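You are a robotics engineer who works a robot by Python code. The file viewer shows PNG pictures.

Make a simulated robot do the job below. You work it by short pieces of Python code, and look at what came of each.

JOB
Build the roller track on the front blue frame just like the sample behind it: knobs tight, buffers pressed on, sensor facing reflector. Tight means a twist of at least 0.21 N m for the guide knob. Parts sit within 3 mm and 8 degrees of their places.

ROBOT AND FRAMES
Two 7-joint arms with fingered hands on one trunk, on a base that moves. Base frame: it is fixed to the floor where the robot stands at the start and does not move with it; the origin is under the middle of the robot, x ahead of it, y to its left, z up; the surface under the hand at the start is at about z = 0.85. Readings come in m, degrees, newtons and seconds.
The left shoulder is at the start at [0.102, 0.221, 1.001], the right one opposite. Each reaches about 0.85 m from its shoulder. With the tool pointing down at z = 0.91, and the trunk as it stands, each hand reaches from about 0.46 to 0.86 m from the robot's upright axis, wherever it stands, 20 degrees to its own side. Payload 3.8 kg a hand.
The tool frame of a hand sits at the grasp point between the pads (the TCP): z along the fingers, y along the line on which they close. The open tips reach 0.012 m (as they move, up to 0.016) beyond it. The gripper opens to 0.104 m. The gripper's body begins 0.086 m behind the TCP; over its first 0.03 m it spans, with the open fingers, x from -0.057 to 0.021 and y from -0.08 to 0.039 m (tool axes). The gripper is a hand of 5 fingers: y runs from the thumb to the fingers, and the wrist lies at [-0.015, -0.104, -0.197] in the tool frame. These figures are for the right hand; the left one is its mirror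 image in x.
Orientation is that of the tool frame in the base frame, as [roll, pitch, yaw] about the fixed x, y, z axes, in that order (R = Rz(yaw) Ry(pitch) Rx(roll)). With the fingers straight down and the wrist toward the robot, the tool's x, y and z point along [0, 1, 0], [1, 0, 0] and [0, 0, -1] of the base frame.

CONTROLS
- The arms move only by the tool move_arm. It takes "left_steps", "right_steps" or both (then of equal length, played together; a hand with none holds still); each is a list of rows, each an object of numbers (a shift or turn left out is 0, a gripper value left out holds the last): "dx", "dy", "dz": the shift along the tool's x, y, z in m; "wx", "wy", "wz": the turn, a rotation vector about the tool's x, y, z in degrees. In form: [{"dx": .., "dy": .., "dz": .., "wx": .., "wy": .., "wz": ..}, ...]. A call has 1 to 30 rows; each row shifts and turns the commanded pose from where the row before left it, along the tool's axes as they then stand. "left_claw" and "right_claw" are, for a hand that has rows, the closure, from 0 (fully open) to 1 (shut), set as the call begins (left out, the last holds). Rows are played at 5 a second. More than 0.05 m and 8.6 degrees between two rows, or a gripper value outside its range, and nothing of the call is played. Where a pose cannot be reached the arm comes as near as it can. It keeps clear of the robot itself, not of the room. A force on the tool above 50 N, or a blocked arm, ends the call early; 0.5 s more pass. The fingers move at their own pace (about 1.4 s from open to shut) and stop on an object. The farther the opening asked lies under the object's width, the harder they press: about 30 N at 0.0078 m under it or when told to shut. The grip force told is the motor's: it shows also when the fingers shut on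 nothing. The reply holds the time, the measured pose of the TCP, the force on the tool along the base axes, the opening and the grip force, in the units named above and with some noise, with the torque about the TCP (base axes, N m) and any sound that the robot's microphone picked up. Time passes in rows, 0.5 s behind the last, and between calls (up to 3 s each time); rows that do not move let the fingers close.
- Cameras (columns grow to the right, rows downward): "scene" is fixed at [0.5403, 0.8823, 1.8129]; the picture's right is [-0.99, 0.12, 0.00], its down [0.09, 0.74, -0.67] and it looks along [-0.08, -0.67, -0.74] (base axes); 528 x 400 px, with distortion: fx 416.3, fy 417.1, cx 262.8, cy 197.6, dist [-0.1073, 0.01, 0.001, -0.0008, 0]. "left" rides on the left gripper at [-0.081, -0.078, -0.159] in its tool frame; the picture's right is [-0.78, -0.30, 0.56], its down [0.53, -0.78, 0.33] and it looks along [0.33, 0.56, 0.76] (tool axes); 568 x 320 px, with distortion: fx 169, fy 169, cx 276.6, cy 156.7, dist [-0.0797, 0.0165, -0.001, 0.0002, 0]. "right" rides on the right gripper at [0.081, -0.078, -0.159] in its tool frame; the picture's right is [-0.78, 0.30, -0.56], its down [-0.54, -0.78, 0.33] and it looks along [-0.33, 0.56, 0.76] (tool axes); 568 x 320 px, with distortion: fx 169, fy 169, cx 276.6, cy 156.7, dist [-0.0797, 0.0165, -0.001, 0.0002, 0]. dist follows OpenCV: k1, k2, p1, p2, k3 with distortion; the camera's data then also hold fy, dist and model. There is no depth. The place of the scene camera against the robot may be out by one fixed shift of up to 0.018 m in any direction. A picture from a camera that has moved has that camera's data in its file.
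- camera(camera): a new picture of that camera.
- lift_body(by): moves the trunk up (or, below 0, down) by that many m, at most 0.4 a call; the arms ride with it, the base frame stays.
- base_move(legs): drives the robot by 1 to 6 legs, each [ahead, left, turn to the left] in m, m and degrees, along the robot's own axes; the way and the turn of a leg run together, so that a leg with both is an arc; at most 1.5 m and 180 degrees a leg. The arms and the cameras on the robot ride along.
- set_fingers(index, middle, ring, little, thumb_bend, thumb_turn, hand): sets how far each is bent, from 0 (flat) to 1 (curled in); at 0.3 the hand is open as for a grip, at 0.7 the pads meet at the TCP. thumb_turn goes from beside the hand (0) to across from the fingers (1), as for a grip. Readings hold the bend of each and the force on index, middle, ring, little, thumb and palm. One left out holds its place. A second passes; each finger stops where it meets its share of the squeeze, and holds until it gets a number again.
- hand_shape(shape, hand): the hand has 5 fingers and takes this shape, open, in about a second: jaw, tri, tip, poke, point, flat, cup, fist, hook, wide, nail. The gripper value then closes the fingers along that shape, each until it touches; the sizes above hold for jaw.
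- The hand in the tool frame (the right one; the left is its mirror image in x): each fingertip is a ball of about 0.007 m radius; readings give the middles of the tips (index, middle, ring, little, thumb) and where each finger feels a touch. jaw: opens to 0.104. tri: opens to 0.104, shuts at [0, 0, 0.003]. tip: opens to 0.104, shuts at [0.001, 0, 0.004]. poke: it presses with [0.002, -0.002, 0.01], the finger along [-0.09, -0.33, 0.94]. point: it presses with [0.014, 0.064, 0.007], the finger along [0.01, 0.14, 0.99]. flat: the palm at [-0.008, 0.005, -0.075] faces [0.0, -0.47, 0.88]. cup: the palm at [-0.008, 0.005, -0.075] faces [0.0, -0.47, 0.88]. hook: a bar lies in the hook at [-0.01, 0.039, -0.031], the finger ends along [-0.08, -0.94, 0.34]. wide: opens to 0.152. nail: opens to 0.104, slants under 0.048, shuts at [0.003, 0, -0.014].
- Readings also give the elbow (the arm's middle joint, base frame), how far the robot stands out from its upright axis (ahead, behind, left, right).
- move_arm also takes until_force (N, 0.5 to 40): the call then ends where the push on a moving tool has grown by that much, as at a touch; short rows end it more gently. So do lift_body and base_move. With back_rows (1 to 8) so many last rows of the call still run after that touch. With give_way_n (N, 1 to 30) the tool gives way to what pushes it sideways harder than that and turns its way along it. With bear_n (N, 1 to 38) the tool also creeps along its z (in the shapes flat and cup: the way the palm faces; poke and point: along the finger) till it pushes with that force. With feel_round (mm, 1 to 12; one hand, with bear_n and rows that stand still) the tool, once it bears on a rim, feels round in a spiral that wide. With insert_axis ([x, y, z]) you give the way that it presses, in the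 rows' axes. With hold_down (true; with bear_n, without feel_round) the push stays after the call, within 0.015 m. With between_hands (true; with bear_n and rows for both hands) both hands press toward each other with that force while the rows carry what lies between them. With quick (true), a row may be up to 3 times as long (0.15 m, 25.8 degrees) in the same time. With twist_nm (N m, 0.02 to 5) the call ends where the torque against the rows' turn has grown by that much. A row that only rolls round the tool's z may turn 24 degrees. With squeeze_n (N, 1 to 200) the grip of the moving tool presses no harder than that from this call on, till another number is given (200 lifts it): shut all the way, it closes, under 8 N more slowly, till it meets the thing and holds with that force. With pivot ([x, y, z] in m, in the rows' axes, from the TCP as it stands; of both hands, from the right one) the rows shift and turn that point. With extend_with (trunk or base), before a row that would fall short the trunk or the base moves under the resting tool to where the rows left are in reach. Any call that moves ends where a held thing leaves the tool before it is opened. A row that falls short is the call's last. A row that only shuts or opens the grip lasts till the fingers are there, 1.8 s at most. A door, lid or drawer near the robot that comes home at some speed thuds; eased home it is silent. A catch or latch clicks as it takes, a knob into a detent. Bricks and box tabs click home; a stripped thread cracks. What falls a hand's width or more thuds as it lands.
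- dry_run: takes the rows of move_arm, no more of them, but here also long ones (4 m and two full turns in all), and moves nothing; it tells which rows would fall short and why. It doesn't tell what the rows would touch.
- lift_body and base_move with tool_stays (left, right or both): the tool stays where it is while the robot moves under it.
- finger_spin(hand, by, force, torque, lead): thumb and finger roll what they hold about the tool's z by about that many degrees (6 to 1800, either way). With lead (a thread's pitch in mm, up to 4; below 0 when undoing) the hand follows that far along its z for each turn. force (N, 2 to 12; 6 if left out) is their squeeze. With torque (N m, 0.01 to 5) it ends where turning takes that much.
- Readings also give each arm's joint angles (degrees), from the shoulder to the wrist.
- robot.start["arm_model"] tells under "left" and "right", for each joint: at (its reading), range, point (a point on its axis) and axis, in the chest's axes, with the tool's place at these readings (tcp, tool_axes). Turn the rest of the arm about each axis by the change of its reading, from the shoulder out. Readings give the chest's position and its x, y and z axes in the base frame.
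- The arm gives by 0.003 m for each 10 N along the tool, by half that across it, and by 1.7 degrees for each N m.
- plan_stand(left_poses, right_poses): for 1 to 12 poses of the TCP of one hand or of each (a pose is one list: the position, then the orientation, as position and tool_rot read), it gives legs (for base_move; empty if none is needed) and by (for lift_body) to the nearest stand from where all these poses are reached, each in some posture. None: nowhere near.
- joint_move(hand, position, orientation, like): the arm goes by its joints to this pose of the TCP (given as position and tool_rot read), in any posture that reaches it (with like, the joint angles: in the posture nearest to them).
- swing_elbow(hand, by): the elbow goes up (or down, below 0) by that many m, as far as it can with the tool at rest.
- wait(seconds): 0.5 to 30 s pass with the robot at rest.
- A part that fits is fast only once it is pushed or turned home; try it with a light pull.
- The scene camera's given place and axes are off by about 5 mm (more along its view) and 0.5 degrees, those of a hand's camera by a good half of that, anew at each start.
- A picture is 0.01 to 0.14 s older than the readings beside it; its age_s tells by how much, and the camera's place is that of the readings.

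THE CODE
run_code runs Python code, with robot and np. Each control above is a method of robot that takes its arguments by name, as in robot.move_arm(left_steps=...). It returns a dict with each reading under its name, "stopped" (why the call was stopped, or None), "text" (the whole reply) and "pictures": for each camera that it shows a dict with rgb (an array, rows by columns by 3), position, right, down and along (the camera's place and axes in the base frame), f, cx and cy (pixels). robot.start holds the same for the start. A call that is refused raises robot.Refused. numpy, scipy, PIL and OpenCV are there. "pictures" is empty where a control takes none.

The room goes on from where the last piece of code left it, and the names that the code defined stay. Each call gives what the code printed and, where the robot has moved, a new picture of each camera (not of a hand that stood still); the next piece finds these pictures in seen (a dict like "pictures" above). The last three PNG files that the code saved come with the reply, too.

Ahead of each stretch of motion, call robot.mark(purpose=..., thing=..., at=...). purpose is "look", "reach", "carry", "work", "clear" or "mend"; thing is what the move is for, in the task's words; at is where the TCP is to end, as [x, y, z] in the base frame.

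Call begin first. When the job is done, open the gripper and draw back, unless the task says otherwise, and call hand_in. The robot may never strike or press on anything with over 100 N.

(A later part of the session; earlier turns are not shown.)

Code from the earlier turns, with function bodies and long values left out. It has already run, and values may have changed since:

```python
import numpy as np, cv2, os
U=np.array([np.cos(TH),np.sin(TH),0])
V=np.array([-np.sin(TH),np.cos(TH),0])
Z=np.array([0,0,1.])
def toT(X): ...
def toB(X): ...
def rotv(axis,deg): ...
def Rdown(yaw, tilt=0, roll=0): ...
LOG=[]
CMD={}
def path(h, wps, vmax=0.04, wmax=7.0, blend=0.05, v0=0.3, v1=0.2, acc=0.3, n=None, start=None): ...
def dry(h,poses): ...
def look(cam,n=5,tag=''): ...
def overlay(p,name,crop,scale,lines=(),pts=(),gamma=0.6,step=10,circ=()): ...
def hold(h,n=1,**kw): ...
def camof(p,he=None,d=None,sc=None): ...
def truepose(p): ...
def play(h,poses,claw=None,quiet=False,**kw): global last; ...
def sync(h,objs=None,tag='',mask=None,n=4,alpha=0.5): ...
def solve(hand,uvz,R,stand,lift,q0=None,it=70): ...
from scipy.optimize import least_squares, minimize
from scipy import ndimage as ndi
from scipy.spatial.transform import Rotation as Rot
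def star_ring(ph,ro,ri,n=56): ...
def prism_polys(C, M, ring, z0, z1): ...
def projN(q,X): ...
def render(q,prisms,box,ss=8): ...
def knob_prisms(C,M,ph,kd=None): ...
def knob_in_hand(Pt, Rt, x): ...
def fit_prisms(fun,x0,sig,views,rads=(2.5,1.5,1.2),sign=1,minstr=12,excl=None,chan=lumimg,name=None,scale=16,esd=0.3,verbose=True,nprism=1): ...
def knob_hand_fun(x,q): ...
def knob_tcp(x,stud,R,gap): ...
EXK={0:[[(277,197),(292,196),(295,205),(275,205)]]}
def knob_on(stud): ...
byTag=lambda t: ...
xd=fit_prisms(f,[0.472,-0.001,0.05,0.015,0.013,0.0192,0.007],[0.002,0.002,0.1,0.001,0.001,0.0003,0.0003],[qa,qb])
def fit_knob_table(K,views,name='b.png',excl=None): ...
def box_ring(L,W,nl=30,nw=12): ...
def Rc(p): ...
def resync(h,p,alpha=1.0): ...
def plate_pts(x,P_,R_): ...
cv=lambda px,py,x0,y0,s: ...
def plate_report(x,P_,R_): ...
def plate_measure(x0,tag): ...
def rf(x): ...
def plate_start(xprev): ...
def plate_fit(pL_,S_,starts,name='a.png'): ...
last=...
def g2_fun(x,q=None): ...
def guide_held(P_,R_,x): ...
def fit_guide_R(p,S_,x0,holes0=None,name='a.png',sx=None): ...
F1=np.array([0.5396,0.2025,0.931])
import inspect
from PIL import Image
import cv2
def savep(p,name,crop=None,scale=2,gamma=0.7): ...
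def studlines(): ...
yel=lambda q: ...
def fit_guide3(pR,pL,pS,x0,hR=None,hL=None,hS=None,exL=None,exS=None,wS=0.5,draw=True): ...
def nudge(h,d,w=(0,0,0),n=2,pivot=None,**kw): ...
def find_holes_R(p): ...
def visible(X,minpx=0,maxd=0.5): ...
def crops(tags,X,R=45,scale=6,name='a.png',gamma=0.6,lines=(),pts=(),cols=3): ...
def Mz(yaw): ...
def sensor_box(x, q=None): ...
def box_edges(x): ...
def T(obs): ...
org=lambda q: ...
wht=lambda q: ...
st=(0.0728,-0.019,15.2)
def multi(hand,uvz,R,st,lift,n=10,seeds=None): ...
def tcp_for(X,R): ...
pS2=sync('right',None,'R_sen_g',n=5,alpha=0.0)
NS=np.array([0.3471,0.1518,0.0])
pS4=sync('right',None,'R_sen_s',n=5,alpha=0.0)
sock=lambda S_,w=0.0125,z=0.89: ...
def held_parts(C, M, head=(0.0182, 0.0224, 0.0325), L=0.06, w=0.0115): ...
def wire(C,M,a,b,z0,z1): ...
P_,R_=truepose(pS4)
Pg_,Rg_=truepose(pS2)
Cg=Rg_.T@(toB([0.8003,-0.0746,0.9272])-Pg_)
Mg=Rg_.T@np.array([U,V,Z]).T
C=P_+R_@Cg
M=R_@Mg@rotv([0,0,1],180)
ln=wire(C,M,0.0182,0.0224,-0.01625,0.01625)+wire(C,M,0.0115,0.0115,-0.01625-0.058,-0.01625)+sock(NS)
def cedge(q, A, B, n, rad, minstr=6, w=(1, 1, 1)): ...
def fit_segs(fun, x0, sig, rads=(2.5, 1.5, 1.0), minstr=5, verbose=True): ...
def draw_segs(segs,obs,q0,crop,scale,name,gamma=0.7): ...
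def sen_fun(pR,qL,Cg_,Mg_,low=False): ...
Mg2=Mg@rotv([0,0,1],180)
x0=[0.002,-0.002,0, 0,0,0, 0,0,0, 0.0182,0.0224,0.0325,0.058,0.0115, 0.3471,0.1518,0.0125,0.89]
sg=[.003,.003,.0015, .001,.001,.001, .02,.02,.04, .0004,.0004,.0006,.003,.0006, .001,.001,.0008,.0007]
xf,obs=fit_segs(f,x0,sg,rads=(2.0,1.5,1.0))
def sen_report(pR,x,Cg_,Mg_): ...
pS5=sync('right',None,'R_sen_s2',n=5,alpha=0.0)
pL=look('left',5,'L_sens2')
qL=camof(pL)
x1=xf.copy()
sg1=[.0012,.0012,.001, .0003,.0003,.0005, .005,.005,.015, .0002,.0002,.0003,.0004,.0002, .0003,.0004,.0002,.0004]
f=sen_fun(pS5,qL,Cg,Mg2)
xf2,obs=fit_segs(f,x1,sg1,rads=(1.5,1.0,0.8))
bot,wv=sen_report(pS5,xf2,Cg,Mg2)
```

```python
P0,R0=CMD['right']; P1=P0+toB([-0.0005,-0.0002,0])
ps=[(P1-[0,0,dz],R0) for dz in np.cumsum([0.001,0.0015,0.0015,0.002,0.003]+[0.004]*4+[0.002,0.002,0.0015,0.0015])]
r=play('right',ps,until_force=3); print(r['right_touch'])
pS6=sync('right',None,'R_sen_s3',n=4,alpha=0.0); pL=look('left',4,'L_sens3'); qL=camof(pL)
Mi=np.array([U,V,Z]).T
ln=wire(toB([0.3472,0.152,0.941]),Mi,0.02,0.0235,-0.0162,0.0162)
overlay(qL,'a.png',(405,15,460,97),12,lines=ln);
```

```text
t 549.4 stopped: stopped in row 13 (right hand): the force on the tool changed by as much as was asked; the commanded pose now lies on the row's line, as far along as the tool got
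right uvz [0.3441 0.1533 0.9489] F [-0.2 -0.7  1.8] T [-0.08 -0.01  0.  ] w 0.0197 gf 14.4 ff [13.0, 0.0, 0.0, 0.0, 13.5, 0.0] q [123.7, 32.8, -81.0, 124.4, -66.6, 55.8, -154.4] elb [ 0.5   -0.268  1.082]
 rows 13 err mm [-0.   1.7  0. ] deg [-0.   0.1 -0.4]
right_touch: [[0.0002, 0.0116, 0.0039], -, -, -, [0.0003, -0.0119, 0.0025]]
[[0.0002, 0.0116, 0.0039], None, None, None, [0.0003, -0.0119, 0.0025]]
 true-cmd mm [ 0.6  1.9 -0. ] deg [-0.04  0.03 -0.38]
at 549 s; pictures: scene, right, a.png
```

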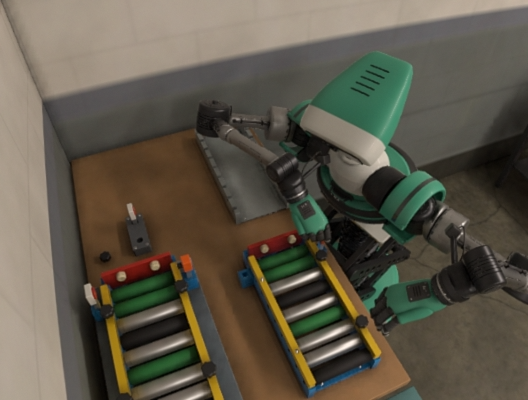

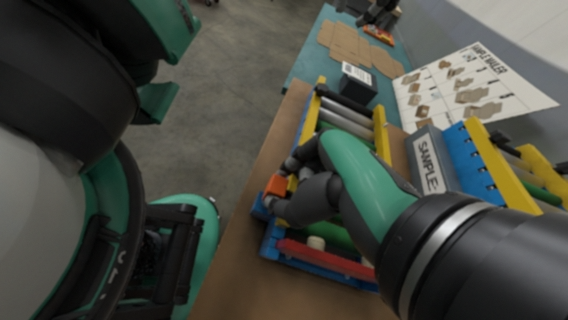

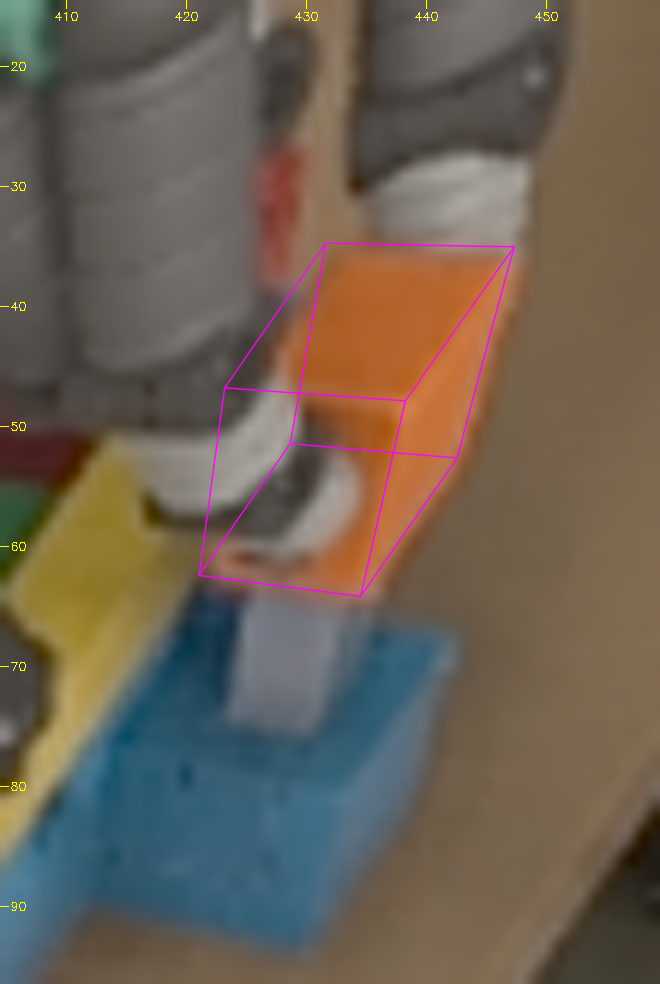

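```python
qa=camof(byTag('R_sen_h')); qb=camof(byTag('S_sen')); qc=camof(byTag('R_g2a'))
def cl(u,v): return [[[u,v,0.85],[u,v,1.3]]]
overlay(qa,'a.png',(230,0,310,80),10,lines=cl(0.965,-0.545)+cl(0.98,-0.56)+[[[0.965,-0.3,0.8495],[0.965,-0.545,0.8495],[0.8,-0.545,0.8495]]],gamma=0.45)
overlay(qb,'b.png',(10,60,110,180),8,lines=cl(0.965,-0.545)+cl(0.98,-0.56)+[[[0.965,-0.3,0.8495],[0.965,-0.545,0.8495],[0.8,-0.545,0.8495]]],gamma=0.45)
KC=np.array([0.9046,-0.0666]); KD=np.array([0.8683,0.0213])
for stx,lf in (((0.0728,-0.019,15.2),0.008),((0.0728,-0.019,25),0.008),((0.0728,-0.019,33),0.008),((0.06,0.03,25),0.008)):
    print(stx)
    for nm,p,ys in (('C',[*KC,0.866],(-60,-45,-30,0)),('D',[*KD,0.866],(-60,-45,-30,0)),('F1',[0.5396,0.2025,0.94],(-60,-30,0,30,60)),('F2',[0.5398,0.4025,0.94],(-30,0,30,60)),('refl',[0.8009,-0.144,0.935],(-30,0)),('FS',[0.5673,0.1518,0.95],(-30,0))):
        print('  ',nm,[(y,round(solve('right',p,Rdown(y),stx,lf,[133,20,-95,75,-100,90,-90])[1])) for y in ys])
```

```text
(0.0728, -0.019, 15.2)
   C [(-60, -28), (-45, -6), (-30, 33), (0, 32)]
   D [(-60, -30), (-45, -8), (-30, 31), (0, 44)]
   F1 [(-60, 2), (-30, 12), (0, 23), (30, 36), (60, 32)]
   F2 [(-30, -105), (0, -68), (30, -21), (60, 2)]
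   refl [(-30, 24), (0, 38)]
   FS [(-30, 13), (0, 23)]
(0.0728, -0.019, 25)
   C [(-60, 23), (-45, 28), (-30, 35), (0, 37)]
   D [(-60, 18), (-45, 24), (-30, 30), (0, 45)]
   F1 [(-60, 2), (-30, 11), (0, 20), (30, 31), (60, 31)]
   F2 [(-30, -51), (0, -5), (30, 12), (60, 20)]
   refl [(-30, 19), (0, 34)]
   FS [(-30, 10), (0, 18)]
(0.0728, -0.019, 33)
   C [(-60, 19), (-45, 25), (-30, 32), (0, 38)]
   D [(-60, 15), (-45, 21), (-30, 27), (0, 42)]
   F1 [(-60, 2), (-30, 8), (0, 16), (30, 24), (60, 24)]
   F2 [(-30, -11), (0, 13), (30, 26), (60, 34)]
   refl [(-30, 14), (0, 31)]
   FS [(-30, 6), (0, 14)]
(0.06, 0.03, 25)
   C [(-60, 26), (-45, 31), (-30, 37), (0, 31)]
   D [(-60, 19), (-45, 25), (-30, 32), (0, 44)]
   F1 [(-60, 4), (-30, 10), (0, 18), (30, 24), (60, 26)]
   F2 [(-30, -10), (0, 12), (30, 24), (60, 31)]
   refl [(-30, 21), (0, 32)]
   FS [(-30, 9), (0, 17)]
at 549 s; pictures: a.png, b.png
```

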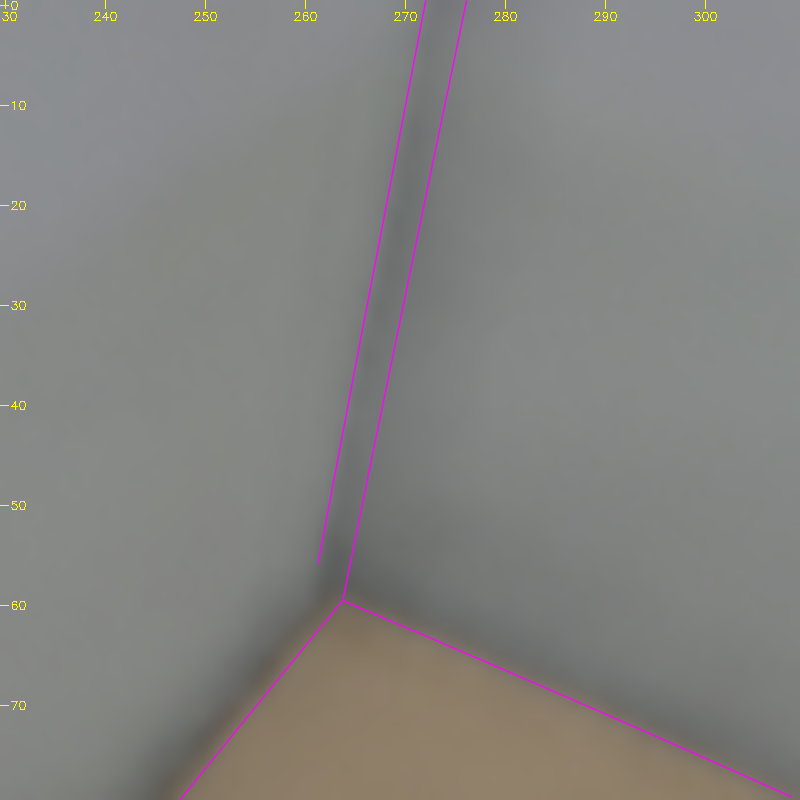

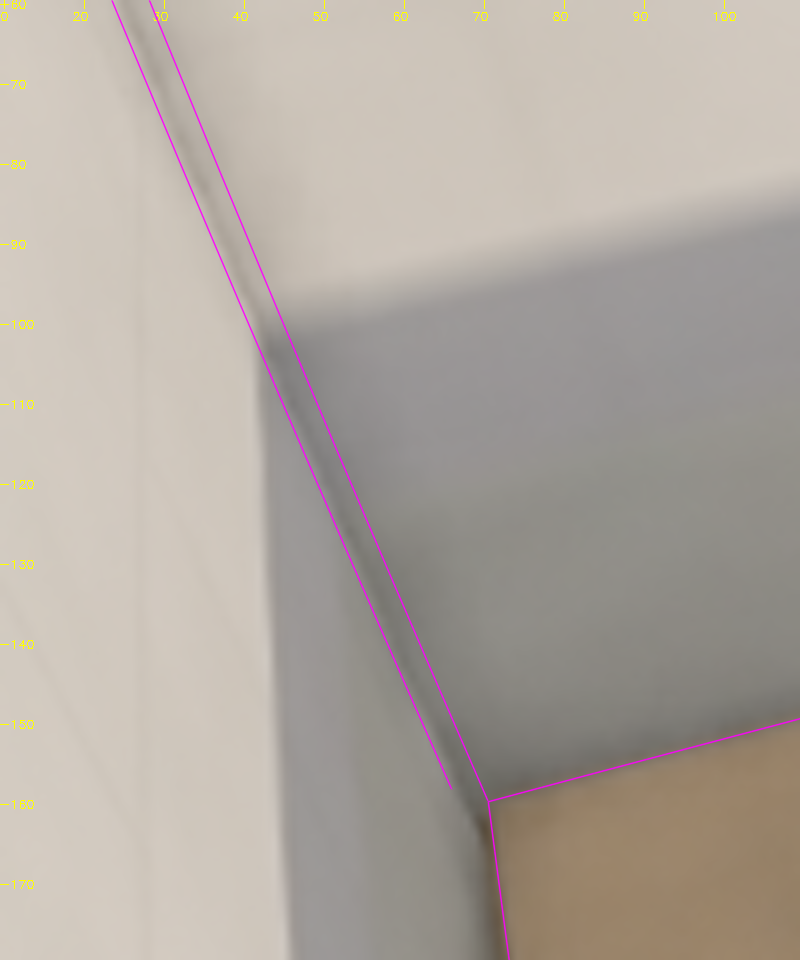

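```python
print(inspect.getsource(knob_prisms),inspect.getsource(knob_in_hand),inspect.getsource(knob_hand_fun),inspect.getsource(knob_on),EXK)
for r_ in LOG:
    if 365<r_.get('clock',0)<405 and 'left_position' in r_: print(r_['clock'],toT(r_['left_position']).round(4),np.round(r_['left_tool_rot'],1),r_['left_grip_width'],r_['left_grasp_force'],np.round(toT(r_['left_force']),1),np.round(toT(r_['left_ft_torque']),2),(r_['stopped'] or '')[:70])
Pc=toT(CMD['right'][0]); YC=-33
wps=[(Pc+[0,0,0.06],None),([0.50,0.08,1.03],Rdown(45,0,12)),([0.70,-0.03,1.02],Rdown(-5,0,3)),([0.875,-0.06,0.975],Rdown(YC)),([*KC,0.92],Rdown(YC))]
ps=path('right',wps,vmax=0.042,wmax=8.2,blend=[0.035,0.08,0.08,0.04],v0=0.3,v1=0.25)
print(len(ps)); q=np.array(last['right_joint angles'])
for P,R in ps[1::2]:
    q,m,e=solve('right',toT(P),R,st,0.008,q,it=30); print(toT(P).round(3),q,m,e)
print(dry('right',ps+[(toB([*KC,0.866]),Rdown(YC))]))
```

```text
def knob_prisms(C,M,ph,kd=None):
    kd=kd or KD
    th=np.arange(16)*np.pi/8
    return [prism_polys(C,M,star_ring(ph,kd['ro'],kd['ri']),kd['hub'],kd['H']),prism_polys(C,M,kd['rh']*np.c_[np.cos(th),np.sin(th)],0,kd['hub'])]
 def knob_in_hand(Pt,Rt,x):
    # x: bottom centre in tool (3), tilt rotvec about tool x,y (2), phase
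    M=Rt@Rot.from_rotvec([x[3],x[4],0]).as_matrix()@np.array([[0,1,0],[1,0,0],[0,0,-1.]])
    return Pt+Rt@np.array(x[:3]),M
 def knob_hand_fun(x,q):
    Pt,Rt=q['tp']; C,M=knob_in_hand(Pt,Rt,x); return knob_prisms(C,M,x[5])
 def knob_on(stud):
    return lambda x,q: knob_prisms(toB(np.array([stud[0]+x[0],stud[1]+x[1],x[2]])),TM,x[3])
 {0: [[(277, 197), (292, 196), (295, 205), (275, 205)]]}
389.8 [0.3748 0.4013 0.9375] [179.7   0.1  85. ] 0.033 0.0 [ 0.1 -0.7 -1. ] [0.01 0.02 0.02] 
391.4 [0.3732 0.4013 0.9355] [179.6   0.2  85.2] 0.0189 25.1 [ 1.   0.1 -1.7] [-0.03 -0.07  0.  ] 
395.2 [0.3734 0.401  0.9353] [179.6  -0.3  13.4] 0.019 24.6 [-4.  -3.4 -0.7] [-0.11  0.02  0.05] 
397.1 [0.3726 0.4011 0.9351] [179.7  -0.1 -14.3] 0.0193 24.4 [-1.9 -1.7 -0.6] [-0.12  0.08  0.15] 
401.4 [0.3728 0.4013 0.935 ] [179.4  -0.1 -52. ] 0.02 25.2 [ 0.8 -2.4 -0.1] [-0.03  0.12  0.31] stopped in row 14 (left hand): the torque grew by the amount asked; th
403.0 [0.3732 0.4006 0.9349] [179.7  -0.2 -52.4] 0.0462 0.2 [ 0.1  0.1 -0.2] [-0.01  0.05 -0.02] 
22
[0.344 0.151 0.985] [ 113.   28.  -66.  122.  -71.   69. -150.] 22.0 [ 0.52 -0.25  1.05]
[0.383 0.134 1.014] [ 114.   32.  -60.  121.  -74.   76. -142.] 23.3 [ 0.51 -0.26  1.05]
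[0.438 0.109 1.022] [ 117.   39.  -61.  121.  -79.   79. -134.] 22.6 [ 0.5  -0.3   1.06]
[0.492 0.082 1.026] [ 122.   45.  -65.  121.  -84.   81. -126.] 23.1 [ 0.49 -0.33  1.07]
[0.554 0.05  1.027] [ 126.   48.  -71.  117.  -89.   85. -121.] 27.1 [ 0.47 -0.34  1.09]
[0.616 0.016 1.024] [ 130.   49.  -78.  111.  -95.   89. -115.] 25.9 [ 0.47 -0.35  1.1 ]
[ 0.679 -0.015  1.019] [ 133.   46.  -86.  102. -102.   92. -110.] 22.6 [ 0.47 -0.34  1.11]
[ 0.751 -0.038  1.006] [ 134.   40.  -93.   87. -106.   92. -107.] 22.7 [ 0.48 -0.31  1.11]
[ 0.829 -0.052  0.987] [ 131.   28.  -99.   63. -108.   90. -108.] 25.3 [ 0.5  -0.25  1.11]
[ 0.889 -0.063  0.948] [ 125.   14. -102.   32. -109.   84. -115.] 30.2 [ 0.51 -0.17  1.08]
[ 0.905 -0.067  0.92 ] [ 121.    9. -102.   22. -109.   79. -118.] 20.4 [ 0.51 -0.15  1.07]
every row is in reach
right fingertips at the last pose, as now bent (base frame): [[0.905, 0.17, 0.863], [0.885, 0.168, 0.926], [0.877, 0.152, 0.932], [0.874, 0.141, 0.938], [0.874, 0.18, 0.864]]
at 549 s; pictures: scene
```

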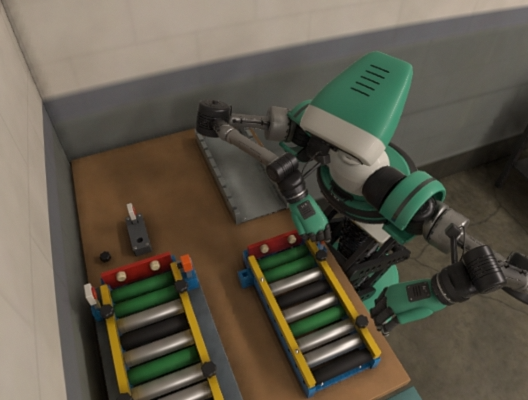

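```python
import linecache,re
KDp=np.array([0.8683,0.0213]); KCp=np.array([0.9046,-0.0666])
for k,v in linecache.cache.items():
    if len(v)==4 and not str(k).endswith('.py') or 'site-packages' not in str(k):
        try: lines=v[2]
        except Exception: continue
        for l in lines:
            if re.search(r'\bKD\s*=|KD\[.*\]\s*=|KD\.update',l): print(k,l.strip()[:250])
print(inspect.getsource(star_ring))
```

```text
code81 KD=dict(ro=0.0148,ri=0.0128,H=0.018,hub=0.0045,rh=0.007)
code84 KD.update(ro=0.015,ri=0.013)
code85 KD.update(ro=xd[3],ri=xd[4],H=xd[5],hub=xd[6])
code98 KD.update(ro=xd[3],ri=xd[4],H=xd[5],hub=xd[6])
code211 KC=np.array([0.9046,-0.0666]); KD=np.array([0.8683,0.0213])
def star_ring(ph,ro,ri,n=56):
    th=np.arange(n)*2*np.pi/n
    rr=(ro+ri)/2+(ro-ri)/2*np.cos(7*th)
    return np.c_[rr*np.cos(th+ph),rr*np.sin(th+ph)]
at 549 s; pictures: none, as the robot has not moved
```

```python
print(xd)
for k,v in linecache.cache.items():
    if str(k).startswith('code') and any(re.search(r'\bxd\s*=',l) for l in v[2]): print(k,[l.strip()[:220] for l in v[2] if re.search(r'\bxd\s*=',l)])
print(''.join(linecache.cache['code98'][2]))
```

```text
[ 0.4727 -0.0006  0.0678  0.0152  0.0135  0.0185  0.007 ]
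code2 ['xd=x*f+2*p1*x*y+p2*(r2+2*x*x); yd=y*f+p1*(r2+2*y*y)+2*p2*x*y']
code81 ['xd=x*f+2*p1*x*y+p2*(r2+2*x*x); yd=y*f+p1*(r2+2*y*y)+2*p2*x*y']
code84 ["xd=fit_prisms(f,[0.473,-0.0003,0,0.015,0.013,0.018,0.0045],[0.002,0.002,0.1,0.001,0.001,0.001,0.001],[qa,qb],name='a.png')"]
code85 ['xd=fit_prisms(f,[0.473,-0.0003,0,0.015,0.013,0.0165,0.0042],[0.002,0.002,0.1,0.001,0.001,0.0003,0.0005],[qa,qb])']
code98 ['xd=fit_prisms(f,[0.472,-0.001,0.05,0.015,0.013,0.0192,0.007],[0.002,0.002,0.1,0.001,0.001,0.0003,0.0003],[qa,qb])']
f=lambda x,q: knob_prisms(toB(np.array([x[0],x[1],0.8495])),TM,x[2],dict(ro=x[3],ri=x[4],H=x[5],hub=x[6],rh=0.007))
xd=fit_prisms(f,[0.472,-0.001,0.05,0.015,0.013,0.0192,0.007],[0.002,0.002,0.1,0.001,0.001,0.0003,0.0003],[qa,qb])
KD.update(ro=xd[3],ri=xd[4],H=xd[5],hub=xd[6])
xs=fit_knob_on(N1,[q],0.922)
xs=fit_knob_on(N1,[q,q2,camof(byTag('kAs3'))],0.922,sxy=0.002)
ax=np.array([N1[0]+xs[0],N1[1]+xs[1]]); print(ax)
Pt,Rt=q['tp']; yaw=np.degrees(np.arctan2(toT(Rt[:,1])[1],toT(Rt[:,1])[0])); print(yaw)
at 549 s; pictures: none, as the robot has not moved
```

```python
KD=dict(ro=xd[3],ri=xd[4],H=xd[5],hub=xd[6],rh=0.007)
YC=-30
wps=[(Pc+[0,0,0.06],None),([0.50,0.08,1.03],Rdown(45,0,12)),([0.70,-0.03,1.02],Rdown(-5,0,3)),([0.870,-0.06,0.975],Rdown(YC)),([*KCp,0.915],Rdown(YC))]
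ps=path('right',wps,vmax=0.042,wmax=8.2,blend=[0.035,0.08,0.08,0.04],v0=0.3,v1=0.2)
robot.mark(purpose='clear',thing='sensor',at=toB(Pc+[0,0,0.06]).tolist())
r=hold('right',1,claw=0.62)
if r['right_grip_width']>0.03:
    robot.mark(purpose='reach',thing='guide knob',at=toB([*KCp,0.8658]).tolist())
    r=play('right',ps,claw=0.6)
pK=sync('right',None,'R_kC',n=6,alpha=0.0); Sx=look('scene',4,'S_kC'); pL=look('left',4,'L_sendone')
q=camof(pK); q['tp']=truepose(pK)
KCf,phC=fit_knob_table(KCp,[q],name='b.png')
print(KCf,phC)
savep(pK,'a.png')
overlay(camof(pL),'c.png',(330,10,470,110),8,lines=ln);
```

```text
t 551.1 stopped: None
right uvz [0.3443 0.1537 0.9486] F [-0.7 -0.4 -0.2] T [-0.02 -0.03  0.01] w 0.0399 gf 0.1 ff [0.1, 0.0, 0.0, 0.1, 0.1, 0.0] q [123.6, 32.8, -81.0, 124.4, -66.6, 55.8, -154.5] elb [ 0.501 -0.267  1.081]
 rows 1 err mm [ 0.2  2.1 -0.3] deg [-0.   0.1 -0.4]
left_mean force: [0.08, 0.11, 0.17] |right_mean force: [0.27, -0.11, 0.27]
t 556.0 stopped: None
right uvz [ 0.9055 -0.0657  0.9144] F [ 0.3  1.2 -0.1] T [ 0.04 -0.02  0.03] w 0.0412 gf 0.0 ff [0.0, 0.0, 0.0, 0.0, 0.1, 0.0] q [120.8, 10.3, -104.5, 23.5, -105.5, 77.0, -120.1] elb [ 0.508 -0.153  1.07 ]
 rows 22 err mm [ 0.9  0.9 -0.6] deg [ 0.09 -0.05 -0.3 ]
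 true-cmd mm [ 0.8  1.1 -0.1] deg [ 0.1  -0.11 -0.26]
 n 4 rms px 0.04 x [ 0.001  -0.0002  0.8497  0.2207] sd [0.0012 0.0021 0.0034 0.1225] grow 0.0
 n 5 rms px 0.06 x [ 0.0009 -0.0003  0.8495  0.2202] sd [0.0011 0.0005 0.0001 0.1048] grow -0.0
[ 0.9055 -0.0669  0.8495] 0.22016724499117735
at 556 s; pictures: scene, right, b.png, a.png, c.png
```

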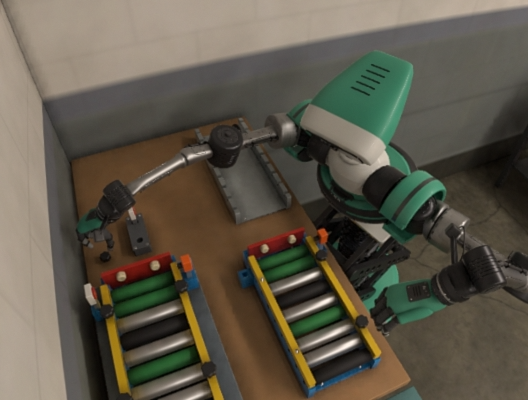

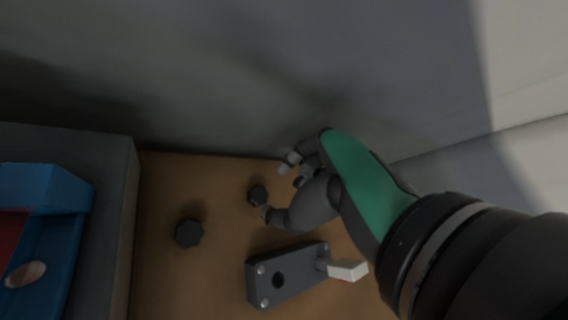

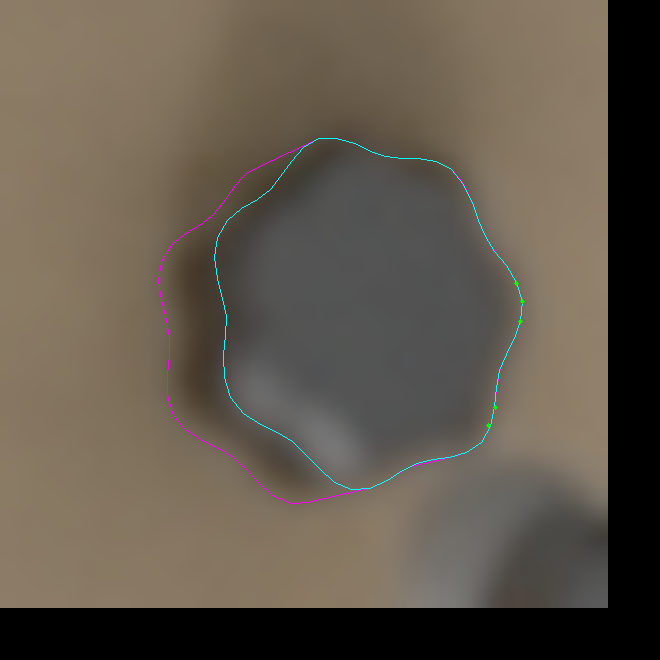

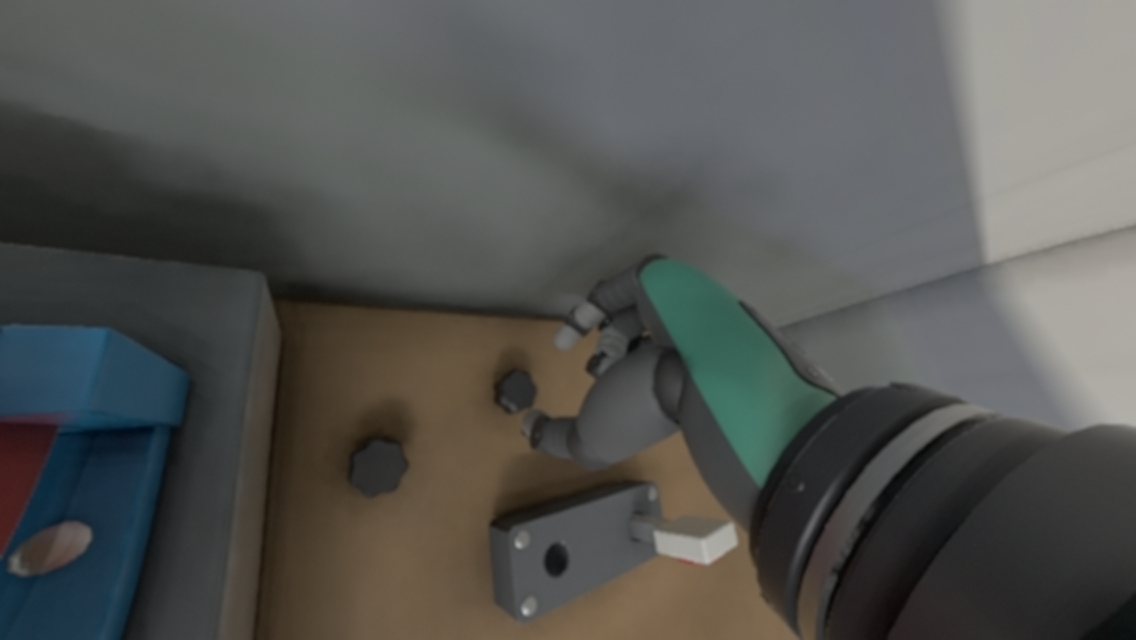

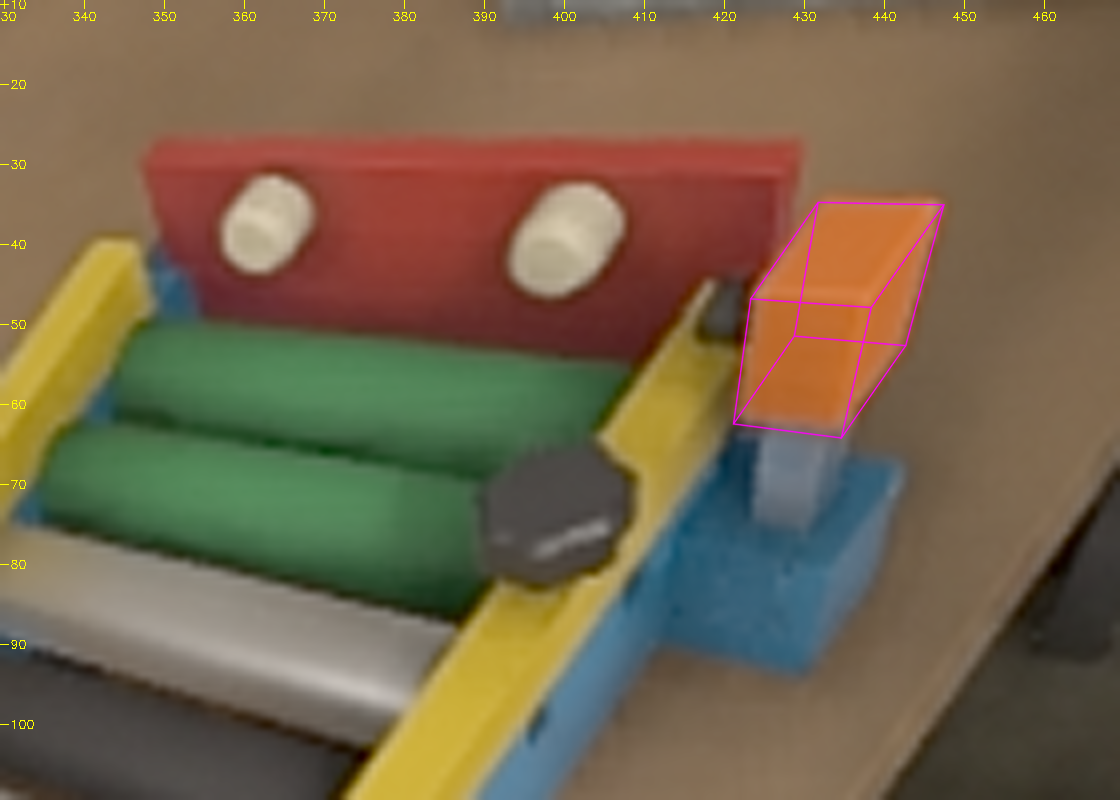

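```python
rgam=lambda q:16*np.sqrt(np.clip(q['f32'][...,0],0,None))
def fit_knob_R(K_,views,z0=0.8495,sz=0.0001,sxy=0.003,ph=None,excl=None,name='b.png',chan=rgam,minstr=6):
    q=views[0]
    if ph is None:
        best=None
        for p_ in np.arange(0,2*np.pi/7,2*np.pi/7/8):
            pr=knob_on(K_)([0,0,z0,p_],q); allp=projN(q,np.vstack(pr[0]))
            box=(int(allp[:,0].min())-3,int(allp[:,1].min())-3,int(allp[:,0].max())+4,int(allp[:,1].max())+4)
            m=cv2.resize(render(q,pr,box,8).astype(np.float32)/255,None,fx=1/8,fy=1/8,interpolation=cv2.INTER_AREA)
            c=-np.corrcoef(m.ravel(),chan(q)[box[1]:box[3],box[0]:box[2]].ravel())[0,1]
            if best is None or c>best[0]: best=(c,p_)
        ph=best[1]
    x=fit_prisms(knob_on(K_),[0,0,z0,ph],[sxy,sxy,sz,0.3],views,excl=excl,name=name,chan=chan,minstr=minstr,rads=(2.5,1.5,1.2))
    return np.array([K_[0]+x[0],K_[1]+x[1],x[2]]),x[3]
KCf,phC=fit_knob_R(KCp,[q],name='a.png'); KDf,phD=fit_knob_R(KDp,[q],name='b.png')
print(KCf,np.degrees(phC),KDf,np.degrees(phD))
```

```text
n 62 rms px 0.36 x [ 0.0012 -0.0009  0.8495  0.2118] sd [0.0002 0.0002 0.0001 0.0308] grow -0.26
 n 56 rms px 0.29 x [ 0.0016 -0.0015  0.8495  0.1152] sd [0.0001 0.0001 0.0001 0.0212] grow 0.08
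[ 0.9058 -0.0675  0.8495] 12.13476654280092 [0.8699 0.0198 0.8495] 6.597752232120049
at 556 s; pictures: a.png, b.png
```

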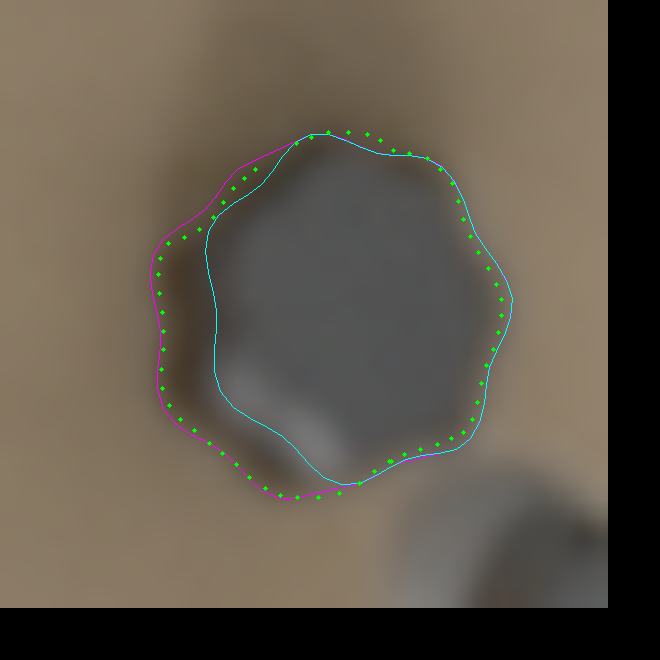

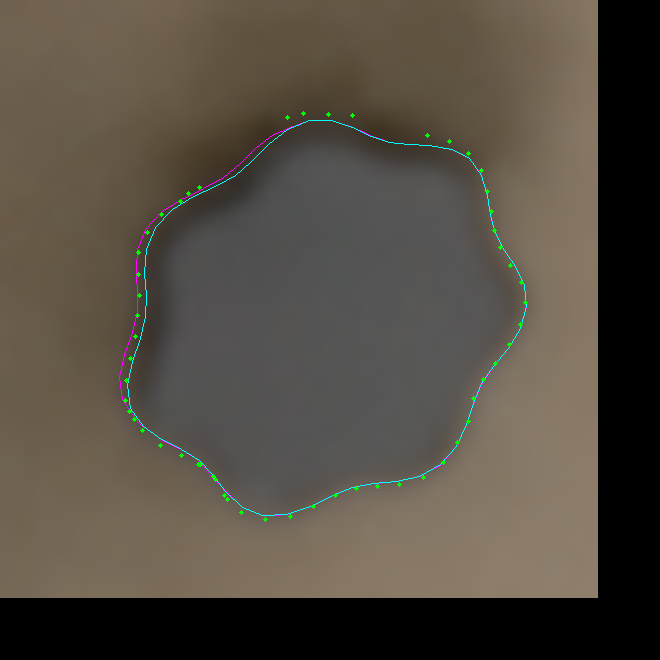

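```python
resync('right',pK,0.7)
def knob_descend_R(K_,yaw,ph,z=0.8658,tag=''):
    Rk=Rdown(yaw)
    Pg=np.array([K_[0],K_[1],z])-toT(Rk@np.array([0.0002,-0.0005,0]))
    ps=path('right',[(Pg+[0,0,0.025],Rk),(Pg,Rk)],vmax=0.014,blend=0.012)
    r=play('right',ps,claw=0.58)
    p=sync('right',None,tag,n=8,alpha=0.0); q=camof(p); q['tp']=truepose(p)
    K2,ph=fit_knob_R(K_,[q],ph=ph,excl={0:[[(258,198),(275,196),(280,210),(258,210)]]}); Pt,Rt=q['tp']
    print('knob head centre in tool',np.round(Rt.T@(toB(K2+[0,0,0.0135])-Pt),4), r['right_fingertips'][0], r['right_fingertips'][4])
    return q,K2,ph
qg,K2,ph2=knob_descend_R([0.9055,-0.0674],YC,phC,tag='R_kCg')
overlay(qg,'a.png',(245,155,305,220),14,gamma=0.5);
```

```text
resync mm [ 0.8  1.1 -0.1] deg [ 0.1  -0.11 -0.26]
t 557.8 stopped: None
right uvz [ 0.9042 -0.0682  0.8658] F [-0.1  0.5  0.5] T [ 0.02 -0.01  0.01] w 0.043 gf 0.0 ff [0.0, 0.0, 0.1, 0.1, 0.0, 0.0] q [117.7, 14.8, -105.9, 32.0, -107.1, 73.9, -113.9] elb [ 0.515 -0.176  1.052]
 rows 7 err mm [-1.6 -0.4  0. ] deg [ 0.09 -0.05 -0.2 ]
 true-cmd mm [-0.4 -0.9 -0. ] deg [ 0.01 -0.05 -0.2 ]
 n 42 rms px 0.18 x [-0.0005 -0.0007  0.8495  0.2026] sd [0.0002 0.0002 0.0001 0.0294] grow -0.4
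knob head centre in tool [ 0.0003 -0.0007  0.0028] [0.0002, 0.0283, 0.0041] [0.0006, -0.0284, 0.0024]
at 558 s; pictures: scene, right, b.png, a.png
```

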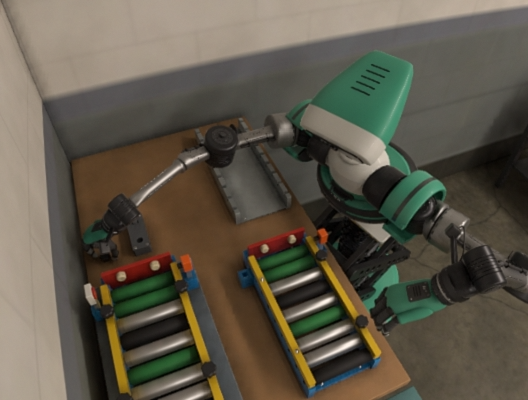

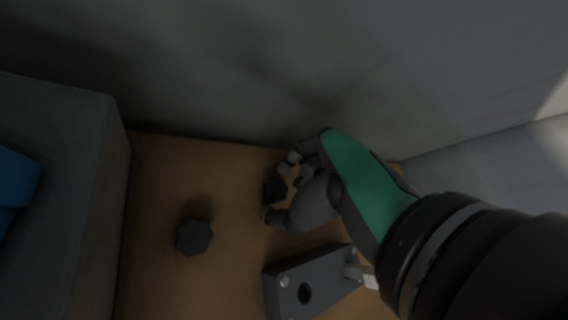

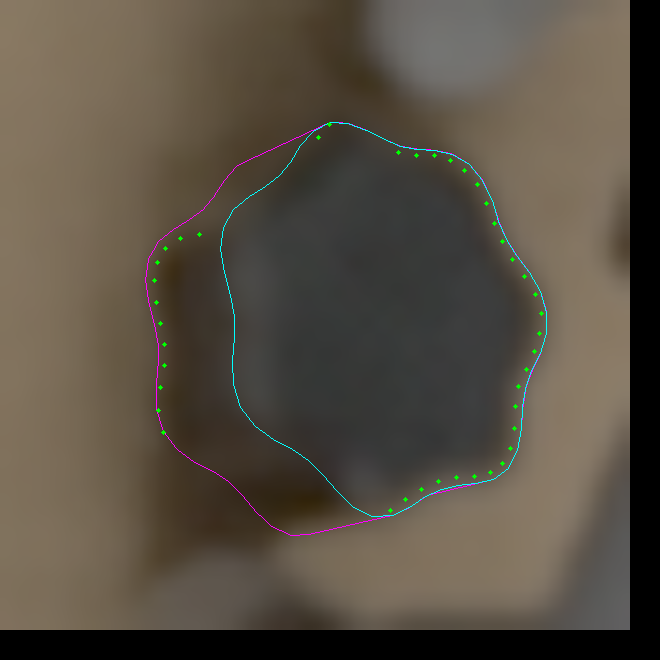

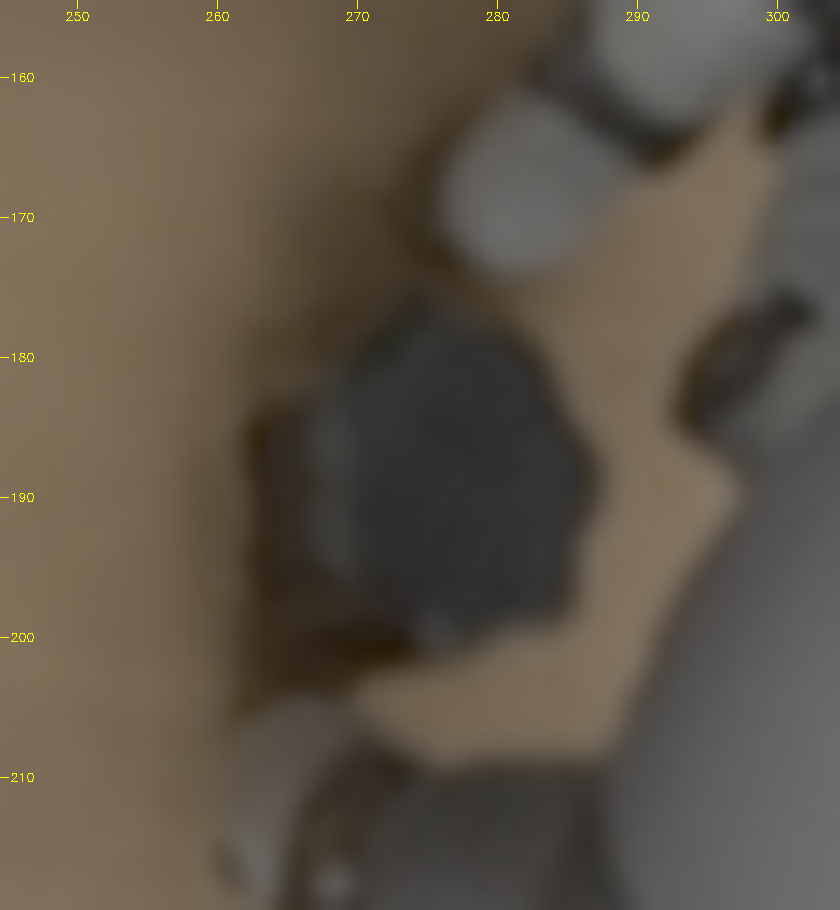

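```python
r=hold('right',3,claw=1.0,squeeze_n=8); print(r['right_touch'],r['right_fingertips'][0],r['right_fingertips'][4])
YS=55; Rs=Rdown(YS)
xk=np.array([0.0003,-0.0007,0.0163,0,0,0.0])
Ph=knob_tcp(xk,F1,Rs,0.012); Pc=toT(CMD['right'][0])
wps=[(Pc+[0,0,0.05],None),([0.83,-0.045,0.985],Rdown(-20)),([0.63,0.03,1.0],Rdown(25)),(Ph+[0,0,0.035],Rdown(YS-2)),(Ph,Rs)]
ps=path('right',wps,vmax=0.04,wmax=7.5,blend=[0.03,0.05,0.08,0.02],v0=0.25,v1=0.2)
t=dry('right',ps); print(len(ps),t[:60])
if 0.02<r['right_grip_width']<0.032 and t.startswith('every'):
    robot.mark(purpose='carry',thing='guide knob',at=toB([F1[0],F1[1],0.94]).tolist())
    r=play('right',ps+[ps[-1]]); print(r['right_touch'])
    pK=sync('right',None,'R_kCh',n=6,alpha=0.0); pL=look('left',6,'L_kCh')
    q=camof(pK); q['tp']=truepose(pK); qL=camof(pL)
    sl_=[[F1-[0,0,0.0094],F1]]
    overlay(q,'a.png',(245,160,305,225),14,gamma=0.6,lines=sl_)
    overlay(qL,'b.png',(295,20,355,85),14,gamma=0.6,lines=sl_)
```

```text
t 559.7 stopped: None
right uvz [ 0.9042 -0.0681  0.8658] F [ 0.1 -0.2  0.6] T [ 0.01 -0.01  0.01] w 0.0257 gf 7.6 ff [7.6, 0.0, 0.0, 0.0, 7.7, 0.0] q [117.7, 14.8, -105.9, 31.9, -107.1, 73.9, -113.9] elb [ 0.515 -0.176  1.052]
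 rows 3 err mm [-1.7 -0.3  0. ] deg [ 0.09 -0.05 -0.3 ]
left_mean force: [-0.17, 0.02, -0.05] |right_mean force: [0.17, 0.1, 0.01] |right_touch: [[0.0, 0.0142, 0.0032], -, -, -, [-0.0006, -0.0154, 0.0035]]
[[0.0, 0.0142, 0.0032], None, None, None, [-0.0006, -0.0154, 0.0035]] [0.0006, 0.017, 0.0046] [-0.0007, -0.0208, 0.0027]
19 every row is in reach
right fingertips at the last pose, as 
t 564.0 stopped: None
right uvz [0.539  0.2024 0.9605] F [-0.6 -0.4  0.2] T [-0.01  0.02 -0.03] w 0.0253 gf 8.1 ff [7.7, 0.0, 0.0, 0.0, 7.5, 0.0] q [133.2, 22.8, -91.3, 101.9, -91.0, 65.6, -135.1] elb [ 0.493 -0.217  1.127]
 rows 20 err mm [-1.2 -0.5  1.2] deg [ 0.14  0.02 -0.3 ]
right_touch: [[-0.0002, 0.0145, 0.0033], -, -, -, [-0.0005, -0.0154, 0.0031]]
[[-0.0002, 0.0145, 0.0033], None, None, None, [-0.0005, -0.0154, 0.0031]]
 true-cmd mm [-1.  -0.9  1.5] deg [ 0.08  0.03 -0.28]
at 564 s; pictures: scene, right, a.png, b.png
```

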